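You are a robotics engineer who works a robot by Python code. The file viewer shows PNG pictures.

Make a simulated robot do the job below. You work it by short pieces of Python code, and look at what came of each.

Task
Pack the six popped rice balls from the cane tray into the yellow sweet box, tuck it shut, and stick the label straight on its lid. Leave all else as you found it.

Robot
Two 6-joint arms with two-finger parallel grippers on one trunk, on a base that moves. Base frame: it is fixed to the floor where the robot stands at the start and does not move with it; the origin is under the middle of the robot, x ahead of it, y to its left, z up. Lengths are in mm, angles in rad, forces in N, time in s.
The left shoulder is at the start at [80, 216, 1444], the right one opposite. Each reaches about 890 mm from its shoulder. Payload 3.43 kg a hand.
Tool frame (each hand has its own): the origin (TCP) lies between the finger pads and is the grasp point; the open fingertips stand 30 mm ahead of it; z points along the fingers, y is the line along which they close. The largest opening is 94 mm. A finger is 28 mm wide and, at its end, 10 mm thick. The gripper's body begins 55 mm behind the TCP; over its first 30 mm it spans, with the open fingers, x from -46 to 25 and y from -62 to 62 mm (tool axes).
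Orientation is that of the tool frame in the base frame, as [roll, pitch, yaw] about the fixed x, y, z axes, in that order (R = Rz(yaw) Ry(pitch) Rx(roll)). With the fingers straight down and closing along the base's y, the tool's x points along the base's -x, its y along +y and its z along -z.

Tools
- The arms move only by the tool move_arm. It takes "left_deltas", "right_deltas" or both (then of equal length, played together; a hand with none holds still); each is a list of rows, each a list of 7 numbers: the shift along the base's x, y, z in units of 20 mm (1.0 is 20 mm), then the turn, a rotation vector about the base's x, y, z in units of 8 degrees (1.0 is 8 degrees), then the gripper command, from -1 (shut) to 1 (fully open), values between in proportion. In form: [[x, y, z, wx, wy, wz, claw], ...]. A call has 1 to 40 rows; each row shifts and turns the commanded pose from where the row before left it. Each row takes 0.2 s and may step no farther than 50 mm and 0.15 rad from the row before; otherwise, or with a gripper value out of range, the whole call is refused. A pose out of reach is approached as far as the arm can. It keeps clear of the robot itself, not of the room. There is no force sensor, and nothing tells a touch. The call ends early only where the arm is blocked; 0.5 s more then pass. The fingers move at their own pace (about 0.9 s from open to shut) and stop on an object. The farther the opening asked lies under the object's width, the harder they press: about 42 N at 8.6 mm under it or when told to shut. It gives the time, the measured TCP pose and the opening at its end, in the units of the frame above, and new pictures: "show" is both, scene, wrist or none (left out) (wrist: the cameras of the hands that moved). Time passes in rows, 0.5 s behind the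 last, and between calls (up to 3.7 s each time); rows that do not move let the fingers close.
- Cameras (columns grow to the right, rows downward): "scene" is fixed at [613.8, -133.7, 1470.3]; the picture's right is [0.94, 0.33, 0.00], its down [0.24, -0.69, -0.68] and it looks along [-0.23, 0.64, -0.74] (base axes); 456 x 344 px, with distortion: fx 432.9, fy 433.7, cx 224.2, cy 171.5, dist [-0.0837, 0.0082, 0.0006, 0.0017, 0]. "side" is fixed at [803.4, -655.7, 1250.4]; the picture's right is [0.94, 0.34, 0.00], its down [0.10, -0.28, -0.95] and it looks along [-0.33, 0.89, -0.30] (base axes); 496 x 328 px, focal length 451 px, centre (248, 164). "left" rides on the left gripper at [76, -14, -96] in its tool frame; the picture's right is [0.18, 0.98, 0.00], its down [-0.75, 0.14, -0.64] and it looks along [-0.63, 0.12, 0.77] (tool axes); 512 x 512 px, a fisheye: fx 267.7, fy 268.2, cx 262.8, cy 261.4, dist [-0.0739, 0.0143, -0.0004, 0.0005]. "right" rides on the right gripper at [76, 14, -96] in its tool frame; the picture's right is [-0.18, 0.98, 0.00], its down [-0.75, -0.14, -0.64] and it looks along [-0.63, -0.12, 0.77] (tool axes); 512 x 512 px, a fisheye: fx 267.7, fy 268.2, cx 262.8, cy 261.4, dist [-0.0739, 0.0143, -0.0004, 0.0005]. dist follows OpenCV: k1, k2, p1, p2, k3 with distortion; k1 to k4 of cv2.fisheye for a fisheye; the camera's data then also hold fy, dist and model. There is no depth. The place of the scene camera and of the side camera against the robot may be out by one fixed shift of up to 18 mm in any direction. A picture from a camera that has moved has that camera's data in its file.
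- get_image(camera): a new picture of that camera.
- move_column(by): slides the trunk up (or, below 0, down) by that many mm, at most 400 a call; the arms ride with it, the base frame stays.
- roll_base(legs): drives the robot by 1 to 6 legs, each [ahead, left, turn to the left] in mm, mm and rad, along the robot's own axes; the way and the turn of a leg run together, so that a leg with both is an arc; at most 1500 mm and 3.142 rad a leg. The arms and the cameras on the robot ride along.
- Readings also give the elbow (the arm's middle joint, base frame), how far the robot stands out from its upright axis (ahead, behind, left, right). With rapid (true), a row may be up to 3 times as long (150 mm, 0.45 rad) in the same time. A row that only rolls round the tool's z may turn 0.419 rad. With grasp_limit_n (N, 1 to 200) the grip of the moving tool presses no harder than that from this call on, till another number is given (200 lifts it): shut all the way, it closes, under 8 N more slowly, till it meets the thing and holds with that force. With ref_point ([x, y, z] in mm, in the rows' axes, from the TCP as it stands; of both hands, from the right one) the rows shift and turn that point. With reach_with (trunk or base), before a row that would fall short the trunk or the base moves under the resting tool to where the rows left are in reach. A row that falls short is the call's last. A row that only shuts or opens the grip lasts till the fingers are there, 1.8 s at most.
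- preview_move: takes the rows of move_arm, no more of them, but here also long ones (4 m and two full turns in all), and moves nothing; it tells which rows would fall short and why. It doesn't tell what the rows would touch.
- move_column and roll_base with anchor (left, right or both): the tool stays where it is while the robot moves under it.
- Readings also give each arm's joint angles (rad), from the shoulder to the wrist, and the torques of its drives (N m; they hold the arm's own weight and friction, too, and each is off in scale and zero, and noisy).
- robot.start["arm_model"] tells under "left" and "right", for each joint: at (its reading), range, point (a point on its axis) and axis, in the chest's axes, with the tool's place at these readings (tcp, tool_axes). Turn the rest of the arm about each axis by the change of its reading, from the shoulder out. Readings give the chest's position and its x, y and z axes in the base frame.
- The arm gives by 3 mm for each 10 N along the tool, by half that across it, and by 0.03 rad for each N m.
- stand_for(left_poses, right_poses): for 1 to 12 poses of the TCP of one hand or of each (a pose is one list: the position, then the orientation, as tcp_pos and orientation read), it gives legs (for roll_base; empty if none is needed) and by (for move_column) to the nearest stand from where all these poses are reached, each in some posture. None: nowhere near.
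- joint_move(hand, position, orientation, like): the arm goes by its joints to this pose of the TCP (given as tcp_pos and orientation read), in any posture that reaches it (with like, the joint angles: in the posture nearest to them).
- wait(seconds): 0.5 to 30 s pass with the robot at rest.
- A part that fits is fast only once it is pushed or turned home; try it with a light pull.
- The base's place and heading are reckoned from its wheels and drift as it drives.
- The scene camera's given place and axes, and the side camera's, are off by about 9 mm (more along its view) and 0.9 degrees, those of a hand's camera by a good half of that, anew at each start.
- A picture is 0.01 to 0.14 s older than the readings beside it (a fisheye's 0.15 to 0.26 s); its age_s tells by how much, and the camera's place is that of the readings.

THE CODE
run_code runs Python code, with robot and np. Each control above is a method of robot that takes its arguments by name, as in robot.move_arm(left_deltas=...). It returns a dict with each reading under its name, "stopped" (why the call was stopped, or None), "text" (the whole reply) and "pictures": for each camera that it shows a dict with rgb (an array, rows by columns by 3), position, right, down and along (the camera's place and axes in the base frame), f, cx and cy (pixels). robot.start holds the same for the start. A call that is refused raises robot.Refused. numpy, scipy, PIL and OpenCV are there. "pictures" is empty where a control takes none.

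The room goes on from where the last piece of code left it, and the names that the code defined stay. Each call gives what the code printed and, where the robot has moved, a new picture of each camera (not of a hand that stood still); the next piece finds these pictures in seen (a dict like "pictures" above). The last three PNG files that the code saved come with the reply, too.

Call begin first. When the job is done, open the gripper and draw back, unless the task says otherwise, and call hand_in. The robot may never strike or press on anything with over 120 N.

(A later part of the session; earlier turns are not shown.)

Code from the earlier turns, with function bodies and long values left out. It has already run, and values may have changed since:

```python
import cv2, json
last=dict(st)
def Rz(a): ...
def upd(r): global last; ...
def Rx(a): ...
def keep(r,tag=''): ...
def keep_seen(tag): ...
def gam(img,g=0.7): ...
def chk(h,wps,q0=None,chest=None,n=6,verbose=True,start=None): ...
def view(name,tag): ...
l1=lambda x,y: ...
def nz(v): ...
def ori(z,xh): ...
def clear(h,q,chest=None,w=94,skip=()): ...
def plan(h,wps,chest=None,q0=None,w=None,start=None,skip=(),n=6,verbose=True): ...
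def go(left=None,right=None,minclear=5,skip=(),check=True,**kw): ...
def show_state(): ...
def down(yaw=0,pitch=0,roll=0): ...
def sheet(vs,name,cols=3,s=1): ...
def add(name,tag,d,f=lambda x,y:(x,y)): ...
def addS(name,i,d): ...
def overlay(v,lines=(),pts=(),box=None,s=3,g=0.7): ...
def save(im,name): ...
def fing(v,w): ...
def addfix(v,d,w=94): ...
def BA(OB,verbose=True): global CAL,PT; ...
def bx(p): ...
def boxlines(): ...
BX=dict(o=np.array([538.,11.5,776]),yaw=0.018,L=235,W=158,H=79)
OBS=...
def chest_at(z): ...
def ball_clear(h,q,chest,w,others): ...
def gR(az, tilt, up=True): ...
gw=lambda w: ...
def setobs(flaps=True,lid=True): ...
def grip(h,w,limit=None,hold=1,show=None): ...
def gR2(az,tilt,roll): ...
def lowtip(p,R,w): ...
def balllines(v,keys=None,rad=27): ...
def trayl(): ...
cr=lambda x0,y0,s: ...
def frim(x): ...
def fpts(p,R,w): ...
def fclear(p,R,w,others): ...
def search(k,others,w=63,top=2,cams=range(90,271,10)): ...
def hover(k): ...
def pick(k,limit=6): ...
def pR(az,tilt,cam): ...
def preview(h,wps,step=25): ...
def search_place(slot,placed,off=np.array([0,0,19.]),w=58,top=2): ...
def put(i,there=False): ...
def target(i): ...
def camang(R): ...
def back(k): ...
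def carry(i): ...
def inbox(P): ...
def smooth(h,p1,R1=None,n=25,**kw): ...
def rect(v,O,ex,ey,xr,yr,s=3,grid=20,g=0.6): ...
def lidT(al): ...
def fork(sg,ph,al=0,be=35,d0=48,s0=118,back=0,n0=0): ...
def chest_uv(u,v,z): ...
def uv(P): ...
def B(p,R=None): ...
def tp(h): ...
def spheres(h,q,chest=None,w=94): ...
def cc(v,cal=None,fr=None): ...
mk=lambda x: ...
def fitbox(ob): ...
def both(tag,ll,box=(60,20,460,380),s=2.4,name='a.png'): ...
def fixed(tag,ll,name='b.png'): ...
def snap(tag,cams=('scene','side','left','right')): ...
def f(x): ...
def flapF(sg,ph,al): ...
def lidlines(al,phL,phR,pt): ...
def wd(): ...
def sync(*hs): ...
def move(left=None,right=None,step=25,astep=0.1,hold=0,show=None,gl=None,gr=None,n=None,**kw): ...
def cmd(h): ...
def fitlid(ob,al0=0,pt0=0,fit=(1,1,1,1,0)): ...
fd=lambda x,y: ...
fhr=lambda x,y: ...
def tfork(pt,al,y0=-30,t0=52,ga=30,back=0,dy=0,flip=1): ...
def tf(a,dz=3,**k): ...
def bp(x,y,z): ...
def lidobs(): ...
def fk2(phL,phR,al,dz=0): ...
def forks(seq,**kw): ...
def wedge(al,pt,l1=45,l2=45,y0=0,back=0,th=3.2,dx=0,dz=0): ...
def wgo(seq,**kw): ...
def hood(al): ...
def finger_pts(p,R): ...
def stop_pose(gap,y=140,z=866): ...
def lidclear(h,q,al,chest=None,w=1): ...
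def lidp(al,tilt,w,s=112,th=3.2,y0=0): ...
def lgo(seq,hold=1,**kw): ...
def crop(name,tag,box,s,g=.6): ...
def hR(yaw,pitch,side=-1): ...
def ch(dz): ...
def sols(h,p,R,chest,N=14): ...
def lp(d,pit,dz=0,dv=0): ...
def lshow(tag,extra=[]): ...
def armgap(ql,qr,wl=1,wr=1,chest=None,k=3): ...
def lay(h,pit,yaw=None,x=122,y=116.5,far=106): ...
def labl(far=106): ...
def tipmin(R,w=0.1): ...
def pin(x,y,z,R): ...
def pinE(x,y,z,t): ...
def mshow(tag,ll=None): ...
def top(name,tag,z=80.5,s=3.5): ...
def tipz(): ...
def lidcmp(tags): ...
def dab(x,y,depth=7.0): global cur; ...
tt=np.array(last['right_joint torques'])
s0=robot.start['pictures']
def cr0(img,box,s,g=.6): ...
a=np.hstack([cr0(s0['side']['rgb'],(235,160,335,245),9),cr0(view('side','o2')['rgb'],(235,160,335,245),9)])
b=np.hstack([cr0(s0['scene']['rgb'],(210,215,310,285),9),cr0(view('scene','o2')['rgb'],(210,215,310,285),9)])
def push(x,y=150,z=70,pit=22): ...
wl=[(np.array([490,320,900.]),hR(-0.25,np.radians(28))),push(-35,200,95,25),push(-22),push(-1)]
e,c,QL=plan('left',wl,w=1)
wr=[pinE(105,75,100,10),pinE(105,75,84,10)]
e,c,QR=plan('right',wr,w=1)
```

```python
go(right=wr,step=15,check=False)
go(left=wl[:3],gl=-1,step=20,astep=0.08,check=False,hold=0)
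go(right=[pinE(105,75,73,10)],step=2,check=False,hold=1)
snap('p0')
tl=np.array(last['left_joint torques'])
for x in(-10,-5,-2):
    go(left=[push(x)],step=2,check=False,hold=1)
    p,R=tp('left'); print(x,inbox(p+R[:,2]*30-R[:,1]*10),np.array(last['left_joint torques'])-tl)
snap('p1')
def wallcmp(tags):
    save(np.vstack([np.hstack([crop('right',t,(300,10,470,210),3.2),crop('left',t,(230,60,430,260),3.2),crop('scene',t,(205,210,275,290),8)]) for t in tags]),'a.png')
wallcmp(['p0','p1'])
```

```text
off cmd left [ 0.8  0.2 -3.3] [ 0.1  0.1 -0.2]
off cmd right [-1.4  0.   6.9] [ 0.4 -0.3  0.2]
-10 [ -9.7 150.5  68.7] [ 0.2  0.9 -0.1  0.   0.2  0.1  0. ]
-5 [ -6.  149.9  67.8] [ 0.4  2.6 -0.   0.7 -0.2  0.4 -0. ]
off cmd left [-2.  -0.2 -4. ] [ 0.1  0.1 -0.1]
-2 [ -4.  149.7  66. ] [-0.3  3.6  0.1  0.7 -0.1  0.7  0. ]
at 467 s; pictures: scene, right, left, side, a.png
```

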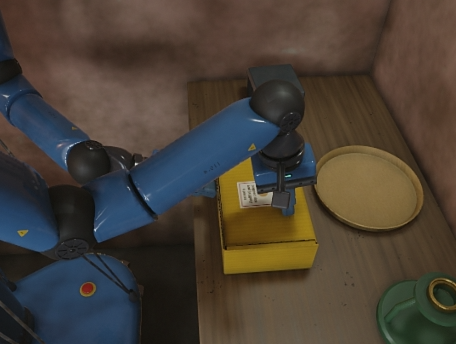

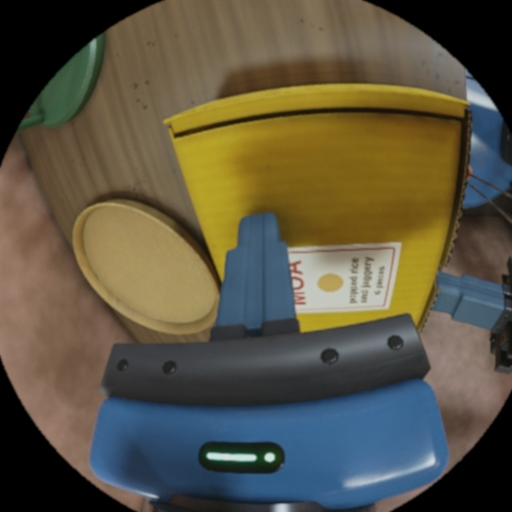

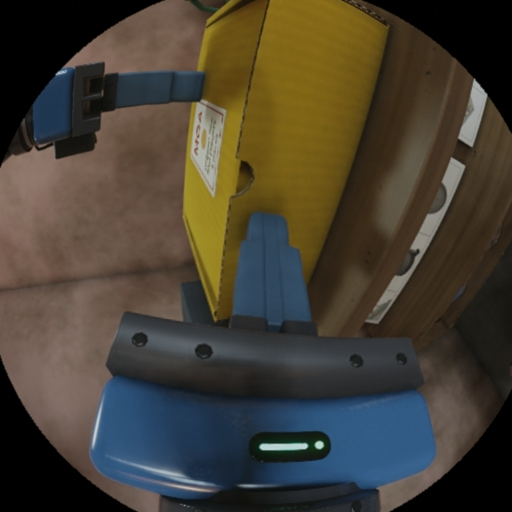

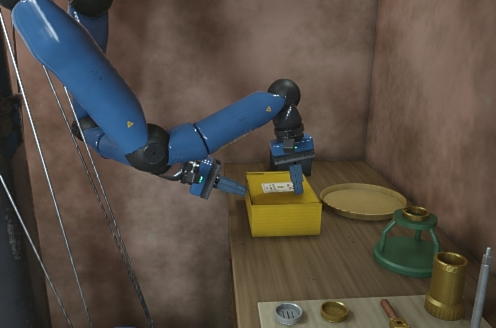

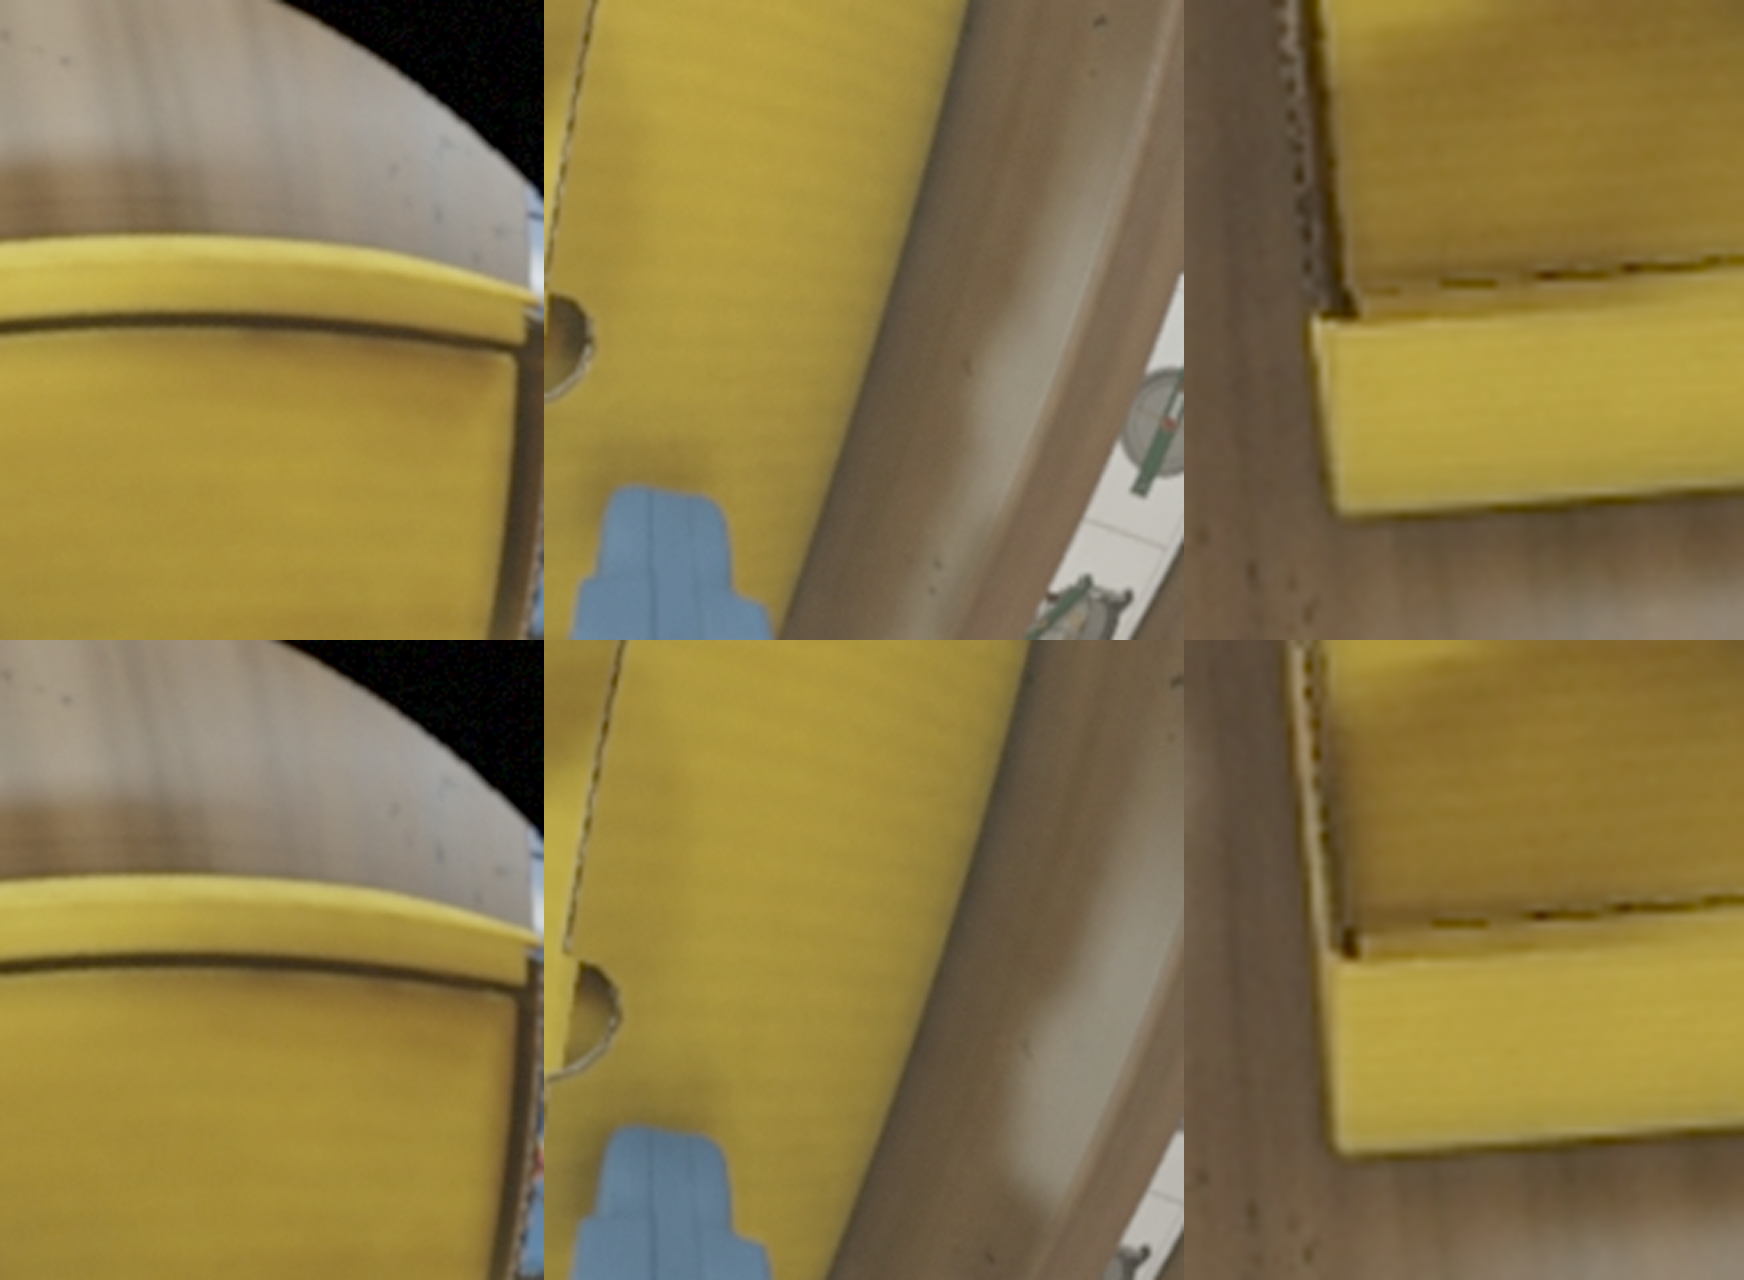

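```python
go(left=[push(-10),push(-25)],step=5,check=False,hold=1)
go(right=[pinE(105,75,95,10),pinE(105,75,115,14)],step=8,check=False,hold=1)
upd(robot.wait(seconds=3))
snap('p2')
save(np.hstack([crop('scene',t,(205,210,275,290),8) for t in('p0','p1','p2')]),'a.png')
```

```text
at 473 s; pictures: scene, right, left, side, a.png
```

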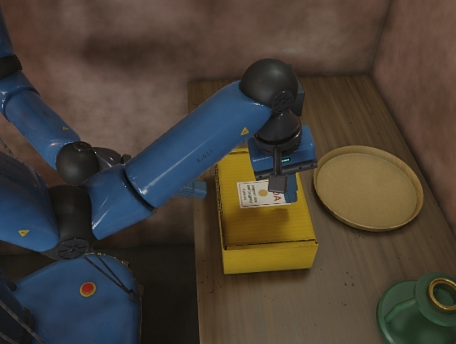

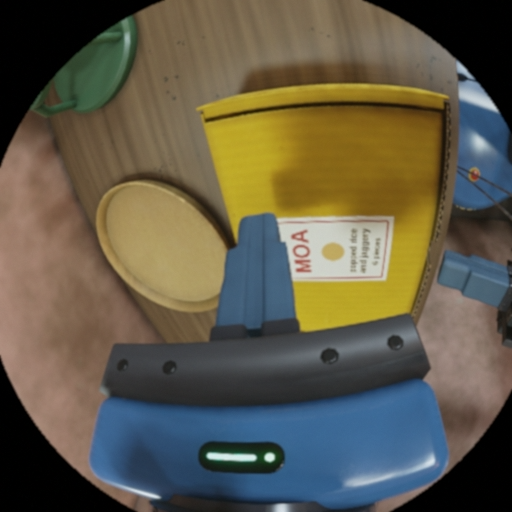

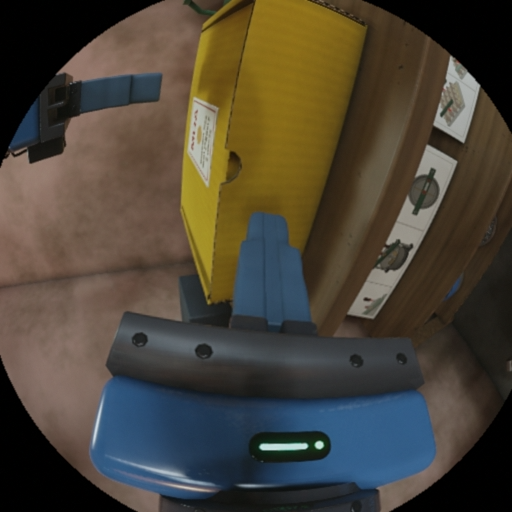

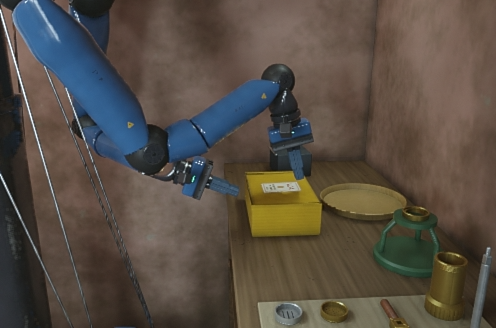

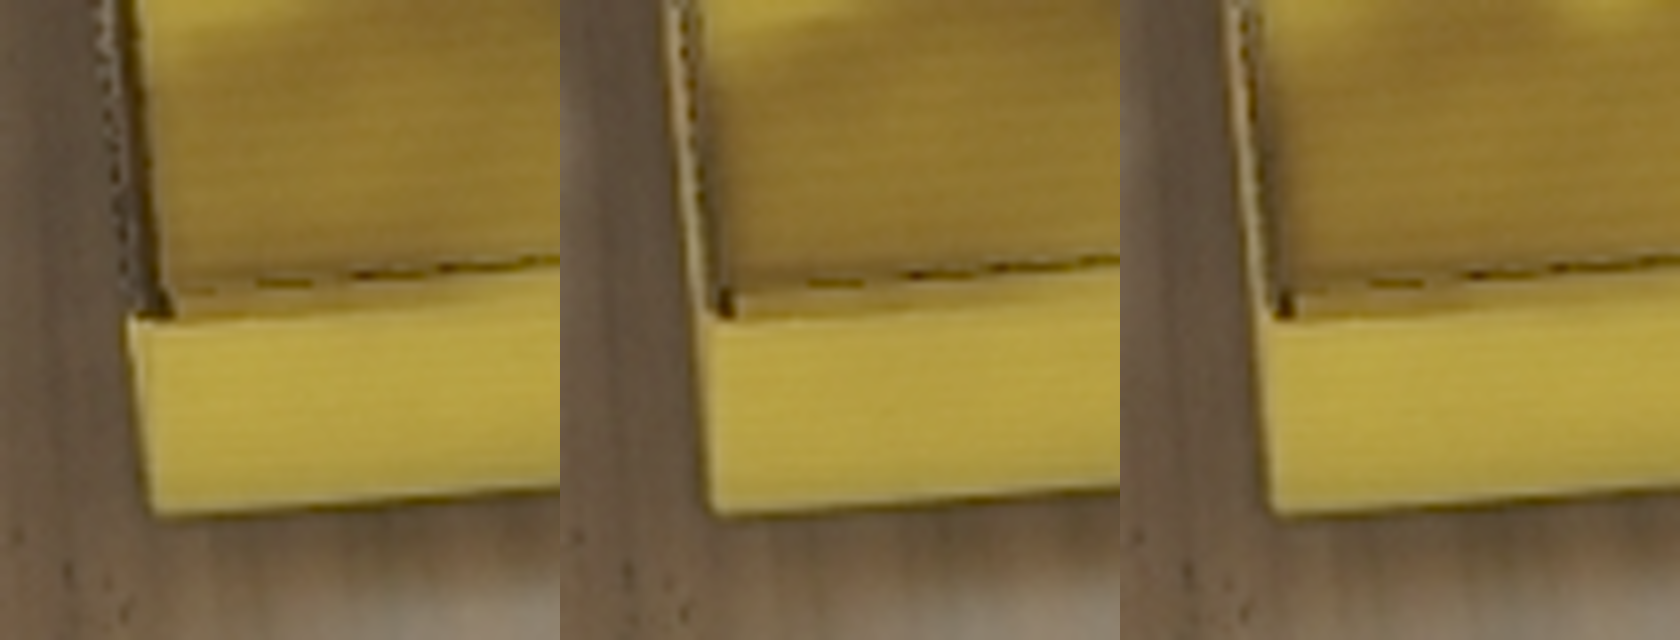

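```python
wl=[push(-35,200,95,25),(np.array([480,330,930.]),hR(-0.1,np.radians(38))),(np.array([460,370,970.]),hR(0,np.radians(52)))]
wr=[(np.array([630,20,965.]),ori([0.4,0.05,-0.91],[0,-1,0])),(np.array([500,-110,990.]),ori([0.6,0.05,-0.8],[0,-1,0]))]
e1,c1,QL=plan('left',wl,w=1); e2,c2,QR=plan('right',wr,w=1)
print(armgap(QL[-1],QR[-1],94,94), clear('left',QL[-1],None,94).get(('body','wallL')))
assert e1<1 and e2<1 and c1>5 and c2>5
go(left=wl,step=25,check=False); go(right=wr,step=25,check=False)
go(left=cmd('left'),right=cmd('right'),gl=1,gr=1,hold=6,check=False)
upd(robot.wait(seconds=10))
show_state()
snap('z')
a=np.hstack([cr0(s0['scene']['rgb'],(160,40,456,344),3),cr0(view('scene','z')['rgb'],(160,40,456,344),3)])
save(a,'a.png')
b=np.hstack([cr0(s0['side']['rgb'],(200,90,496,328),3),cr0(view('side','z')['rgb'],(200,90,496,328),3)])
save(b,'b.png')
```

```text
left 0 [-0.75, -0.46, 0.0, 2.11, -0.91, -0.89, 2.63] [('finger/top', 18), ('finger/bfront', 25), ('finger/bL', 41)]
left 1 [-0.02, -0.49, 0.0, 2.43, 0.08, -1.04, 1.48] [('finger/top', 33), ('finger/bfront', 41), ('finger/bL', 41)]
left 2 [0.11, -0.31, 0.0, 2.57, 0.08, -1.6, 1.48] [('finger/top', 94), ('finger/bL', 99), ('finger/bfront', 100)]
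ik err 5.6
right 0 [-0.22, 0.29, 0.0, 1.97, -0.04, -1.85, -1.37] [('finger/top', 41), ('finger/bR', 57), ('finger/bback', 57)]
right 1 [0.17, -0.15, 0.0, 2.53, 0.15, -1.75, -1.68] [('finger/top', 82), ('finger/bR', 85), ('finger/bfront', 105)]
ik err 0.0
[('upper/upper', 308), ('upper/fore', 316), ('fore/upper', 316)] 177.22540541726562
Traceback (most recent call last):
  File "code129", line 5, in <module>
    assert e1<1 and e2<1 and c1>5 and c2>5
           ^^^^^^^^^^^^^^^^^^^^^^^^^^^^^^^
AssertionError
at 473 s; pictures: none, as the robot has not moved
```

```python
wl=[push(-35,200,95,25),(np.array([480,330,925.]),hR(-0.1,np.radians(38))),(np.array([470,380,940.]),hR(0,np.radians(52)))]
wr=[(np.array([630,20,965.]),ori([0.4,0.05,-0.91],[0,-1,0])),(np.array([510,-130,970.]),ori([0.6,0.05,-0.8],[0,-1,0]))]
e1,c1,QL=plan('left',wl,w=1); e2,c2,QR=plan('right',wr,w=1)
assert e1<1 and e2<1 and c1>5 and c2>5
go(left=wl,step=25,check=False); go(right=wr,step=25,check=False)
go(left=cmd('left'),right=cmd('right'),gl=1,gr=1,hold=6,check=False)
upd(robot.wait(seconds=10))
show_state()
snap('z')
a=np.hstack([cr0(s0['scene']['rgb'],(160,40,456,344),3),cr0(view('scene','z')['rgb'],(160,40,456,344),3)])
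save(a,'a.png')
b=np.hstack([cr0(s0['side']['rgb'],(200,90,496,328),3),cr0(view('side','z')['rgb'],(200,90,496,328),3)])
save(b,'b.png')
```

```text
left 0 [-0.75, -0.46, 0.0, 2.11, -0.91, -0.89, 2.63] [('finger/top', 18), ('finger/bfront', 25), ('finger/bL', 41)]
left 1 [-0.02, -0.49, 0.0, 2.41, 0.08, -1.02, 1.47] [('finger/top', 33), ('finger/bfront', 40), ('finger/bL', 40)]
left 2 [0.15, -0.34, 0.0, 2.49, 0.1, -1.49, 1.44] [('finger/top', 90), ('finger/bL', 94), ('finger/bfront', 95)]
ik err 0.0
right 0 [-0.22, 0.29, 0.0, 1.97, -0.04, -1.85, -1.37] [('finger/top', 41), ('finger/bR', 57), ('finger/bback', 57)]
right 1 [0.25, -0.15, 0.0, 2.45, 0.19, -1.68, -1.74] [('finger/top', 80), ('finger/bR', 82), ('finger/bfront', 103)]
ik err 0.0
off cmd left [ 2.5  0.2 -1.9] [-0.2  0.  -0.1]
off cmd right [-1.4 -0.6 -2.3] [0.3 0.2 0.2]
off cmd left [ 2.7 -1.4 -1.4] [-0.3 -0.  -0.1]
left [472.7 378.6 938.6] z [0.62, -0.0, -0.79] x [-0.0, -1.0, 0.0] w 93.7 q [0.15, -0.34, 0.0, 2.48, 0.1, -1.48, 1.44]
right [ 510.2 -130.2  967.9] z [0.6, 0.05, -0.8] x [0.03, -1.0, -0.04] w 94.0 q [0.25, -0.15, 0.0, 2.45, 0.2, -1.68, -1.74]
chest [  68.6  131.9 1313.2] t 491.3
at 491 s; pictures: scene, right, left, side, a.png, b.png
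```

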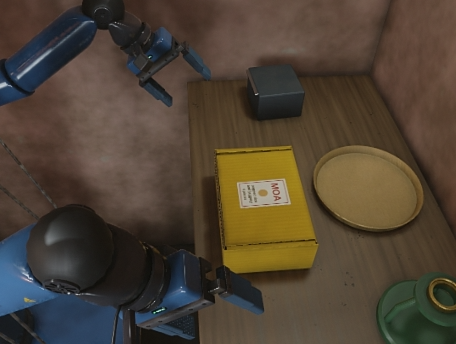

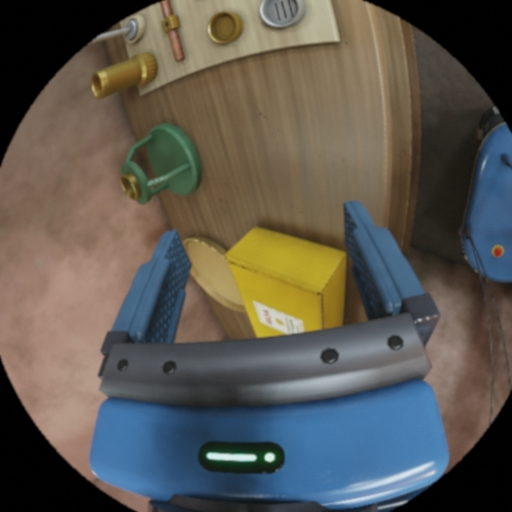

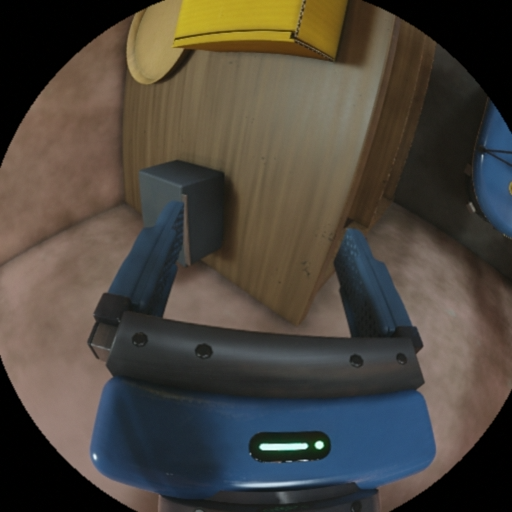

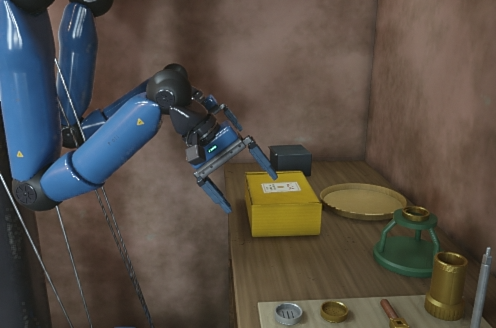

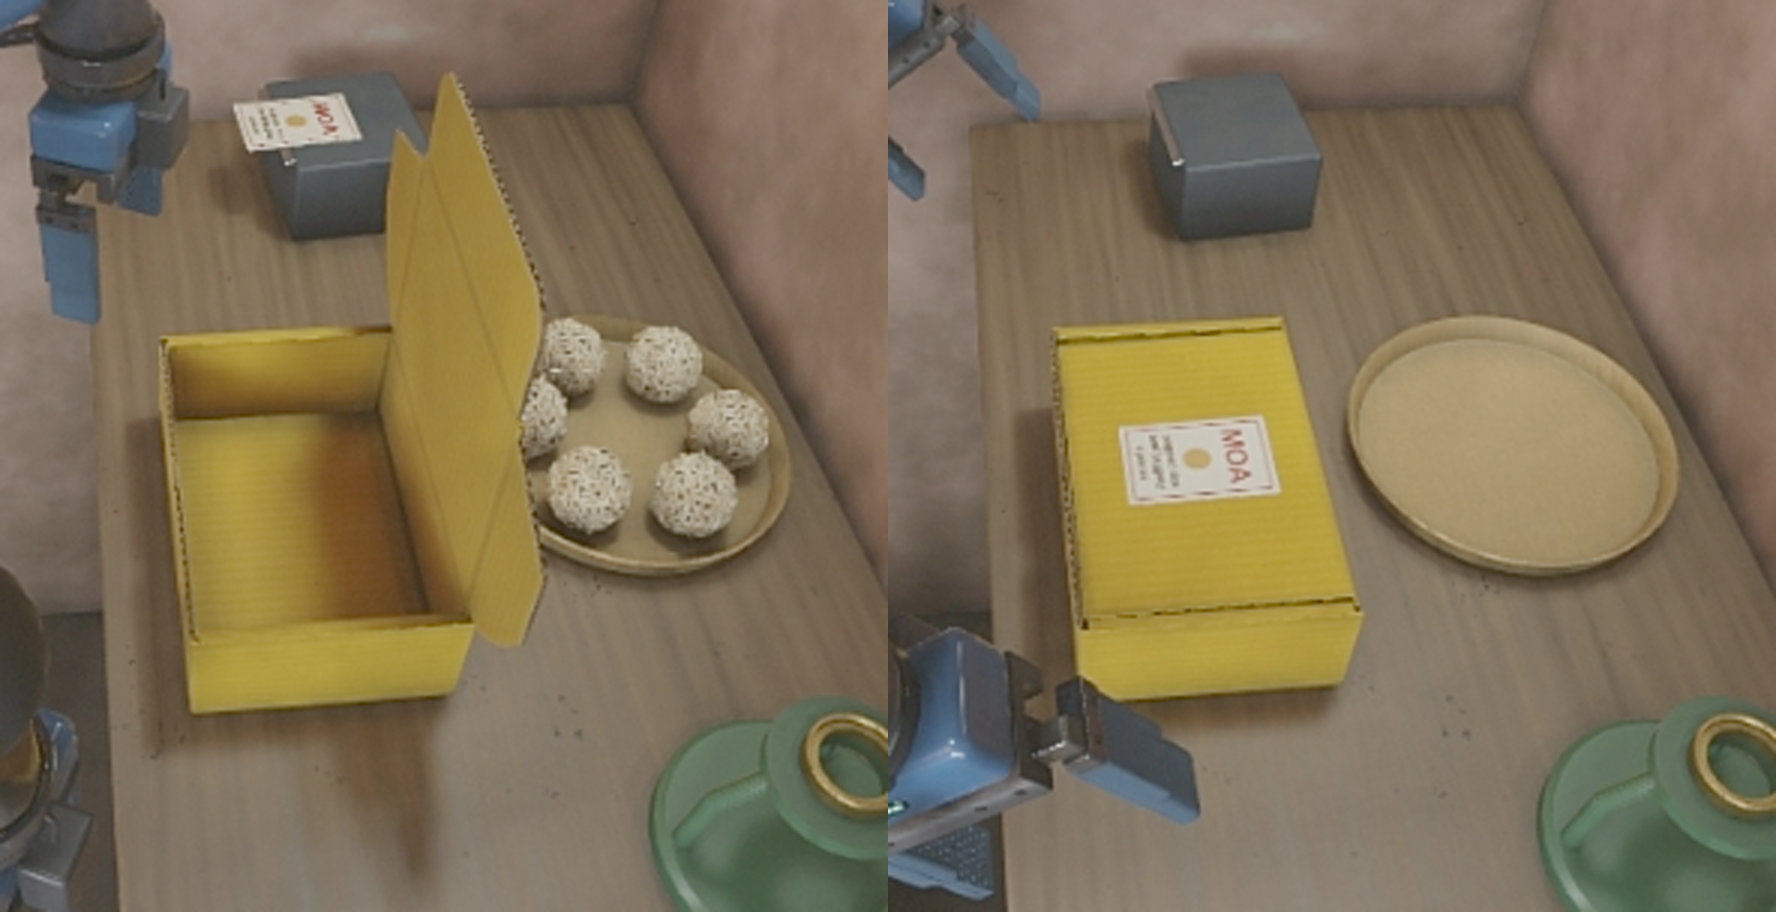

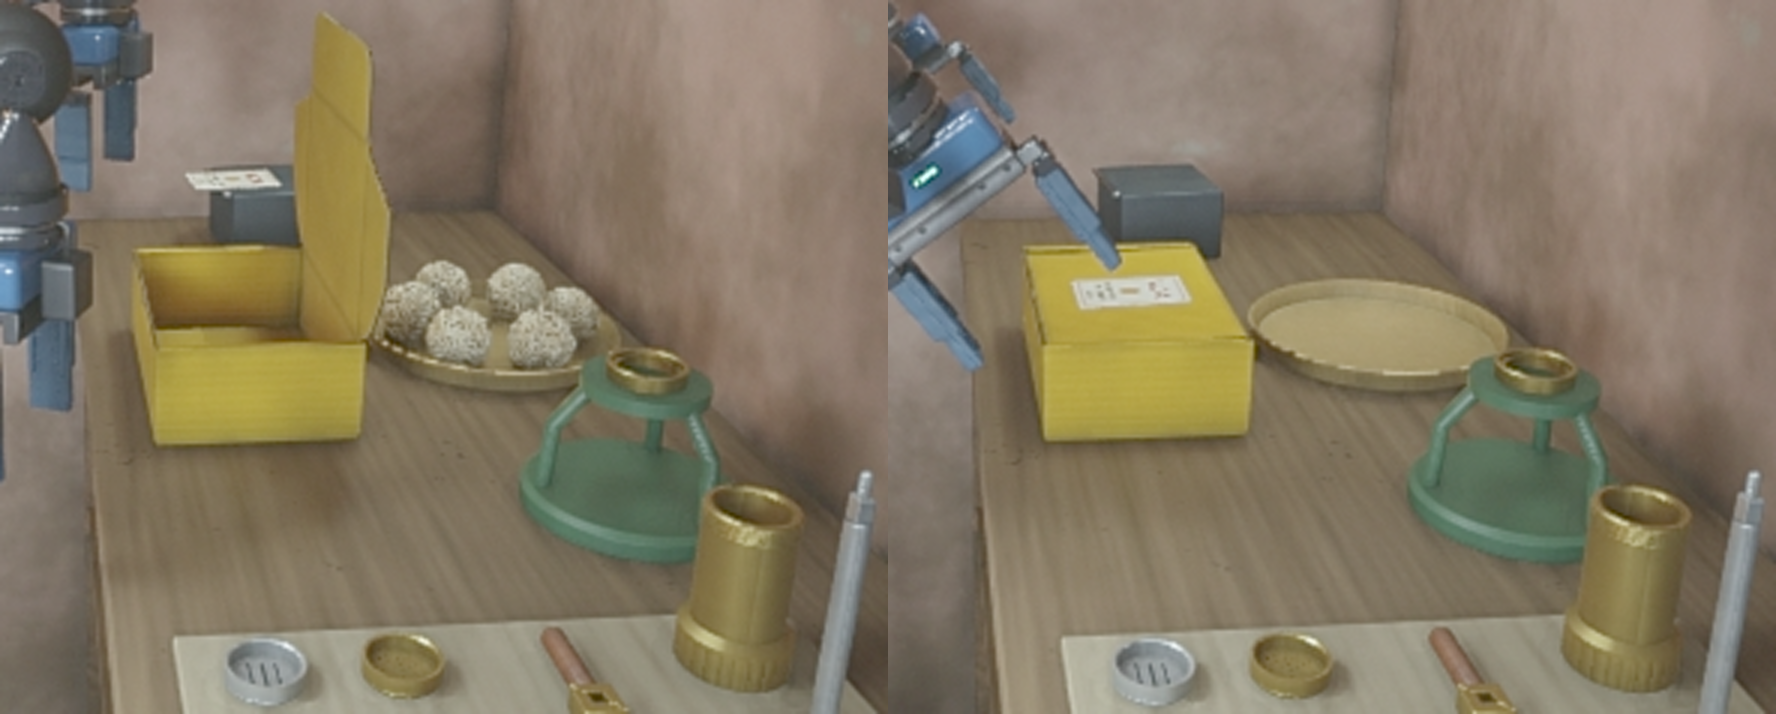

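Request:
hand_in()

```text
Handed in.
```

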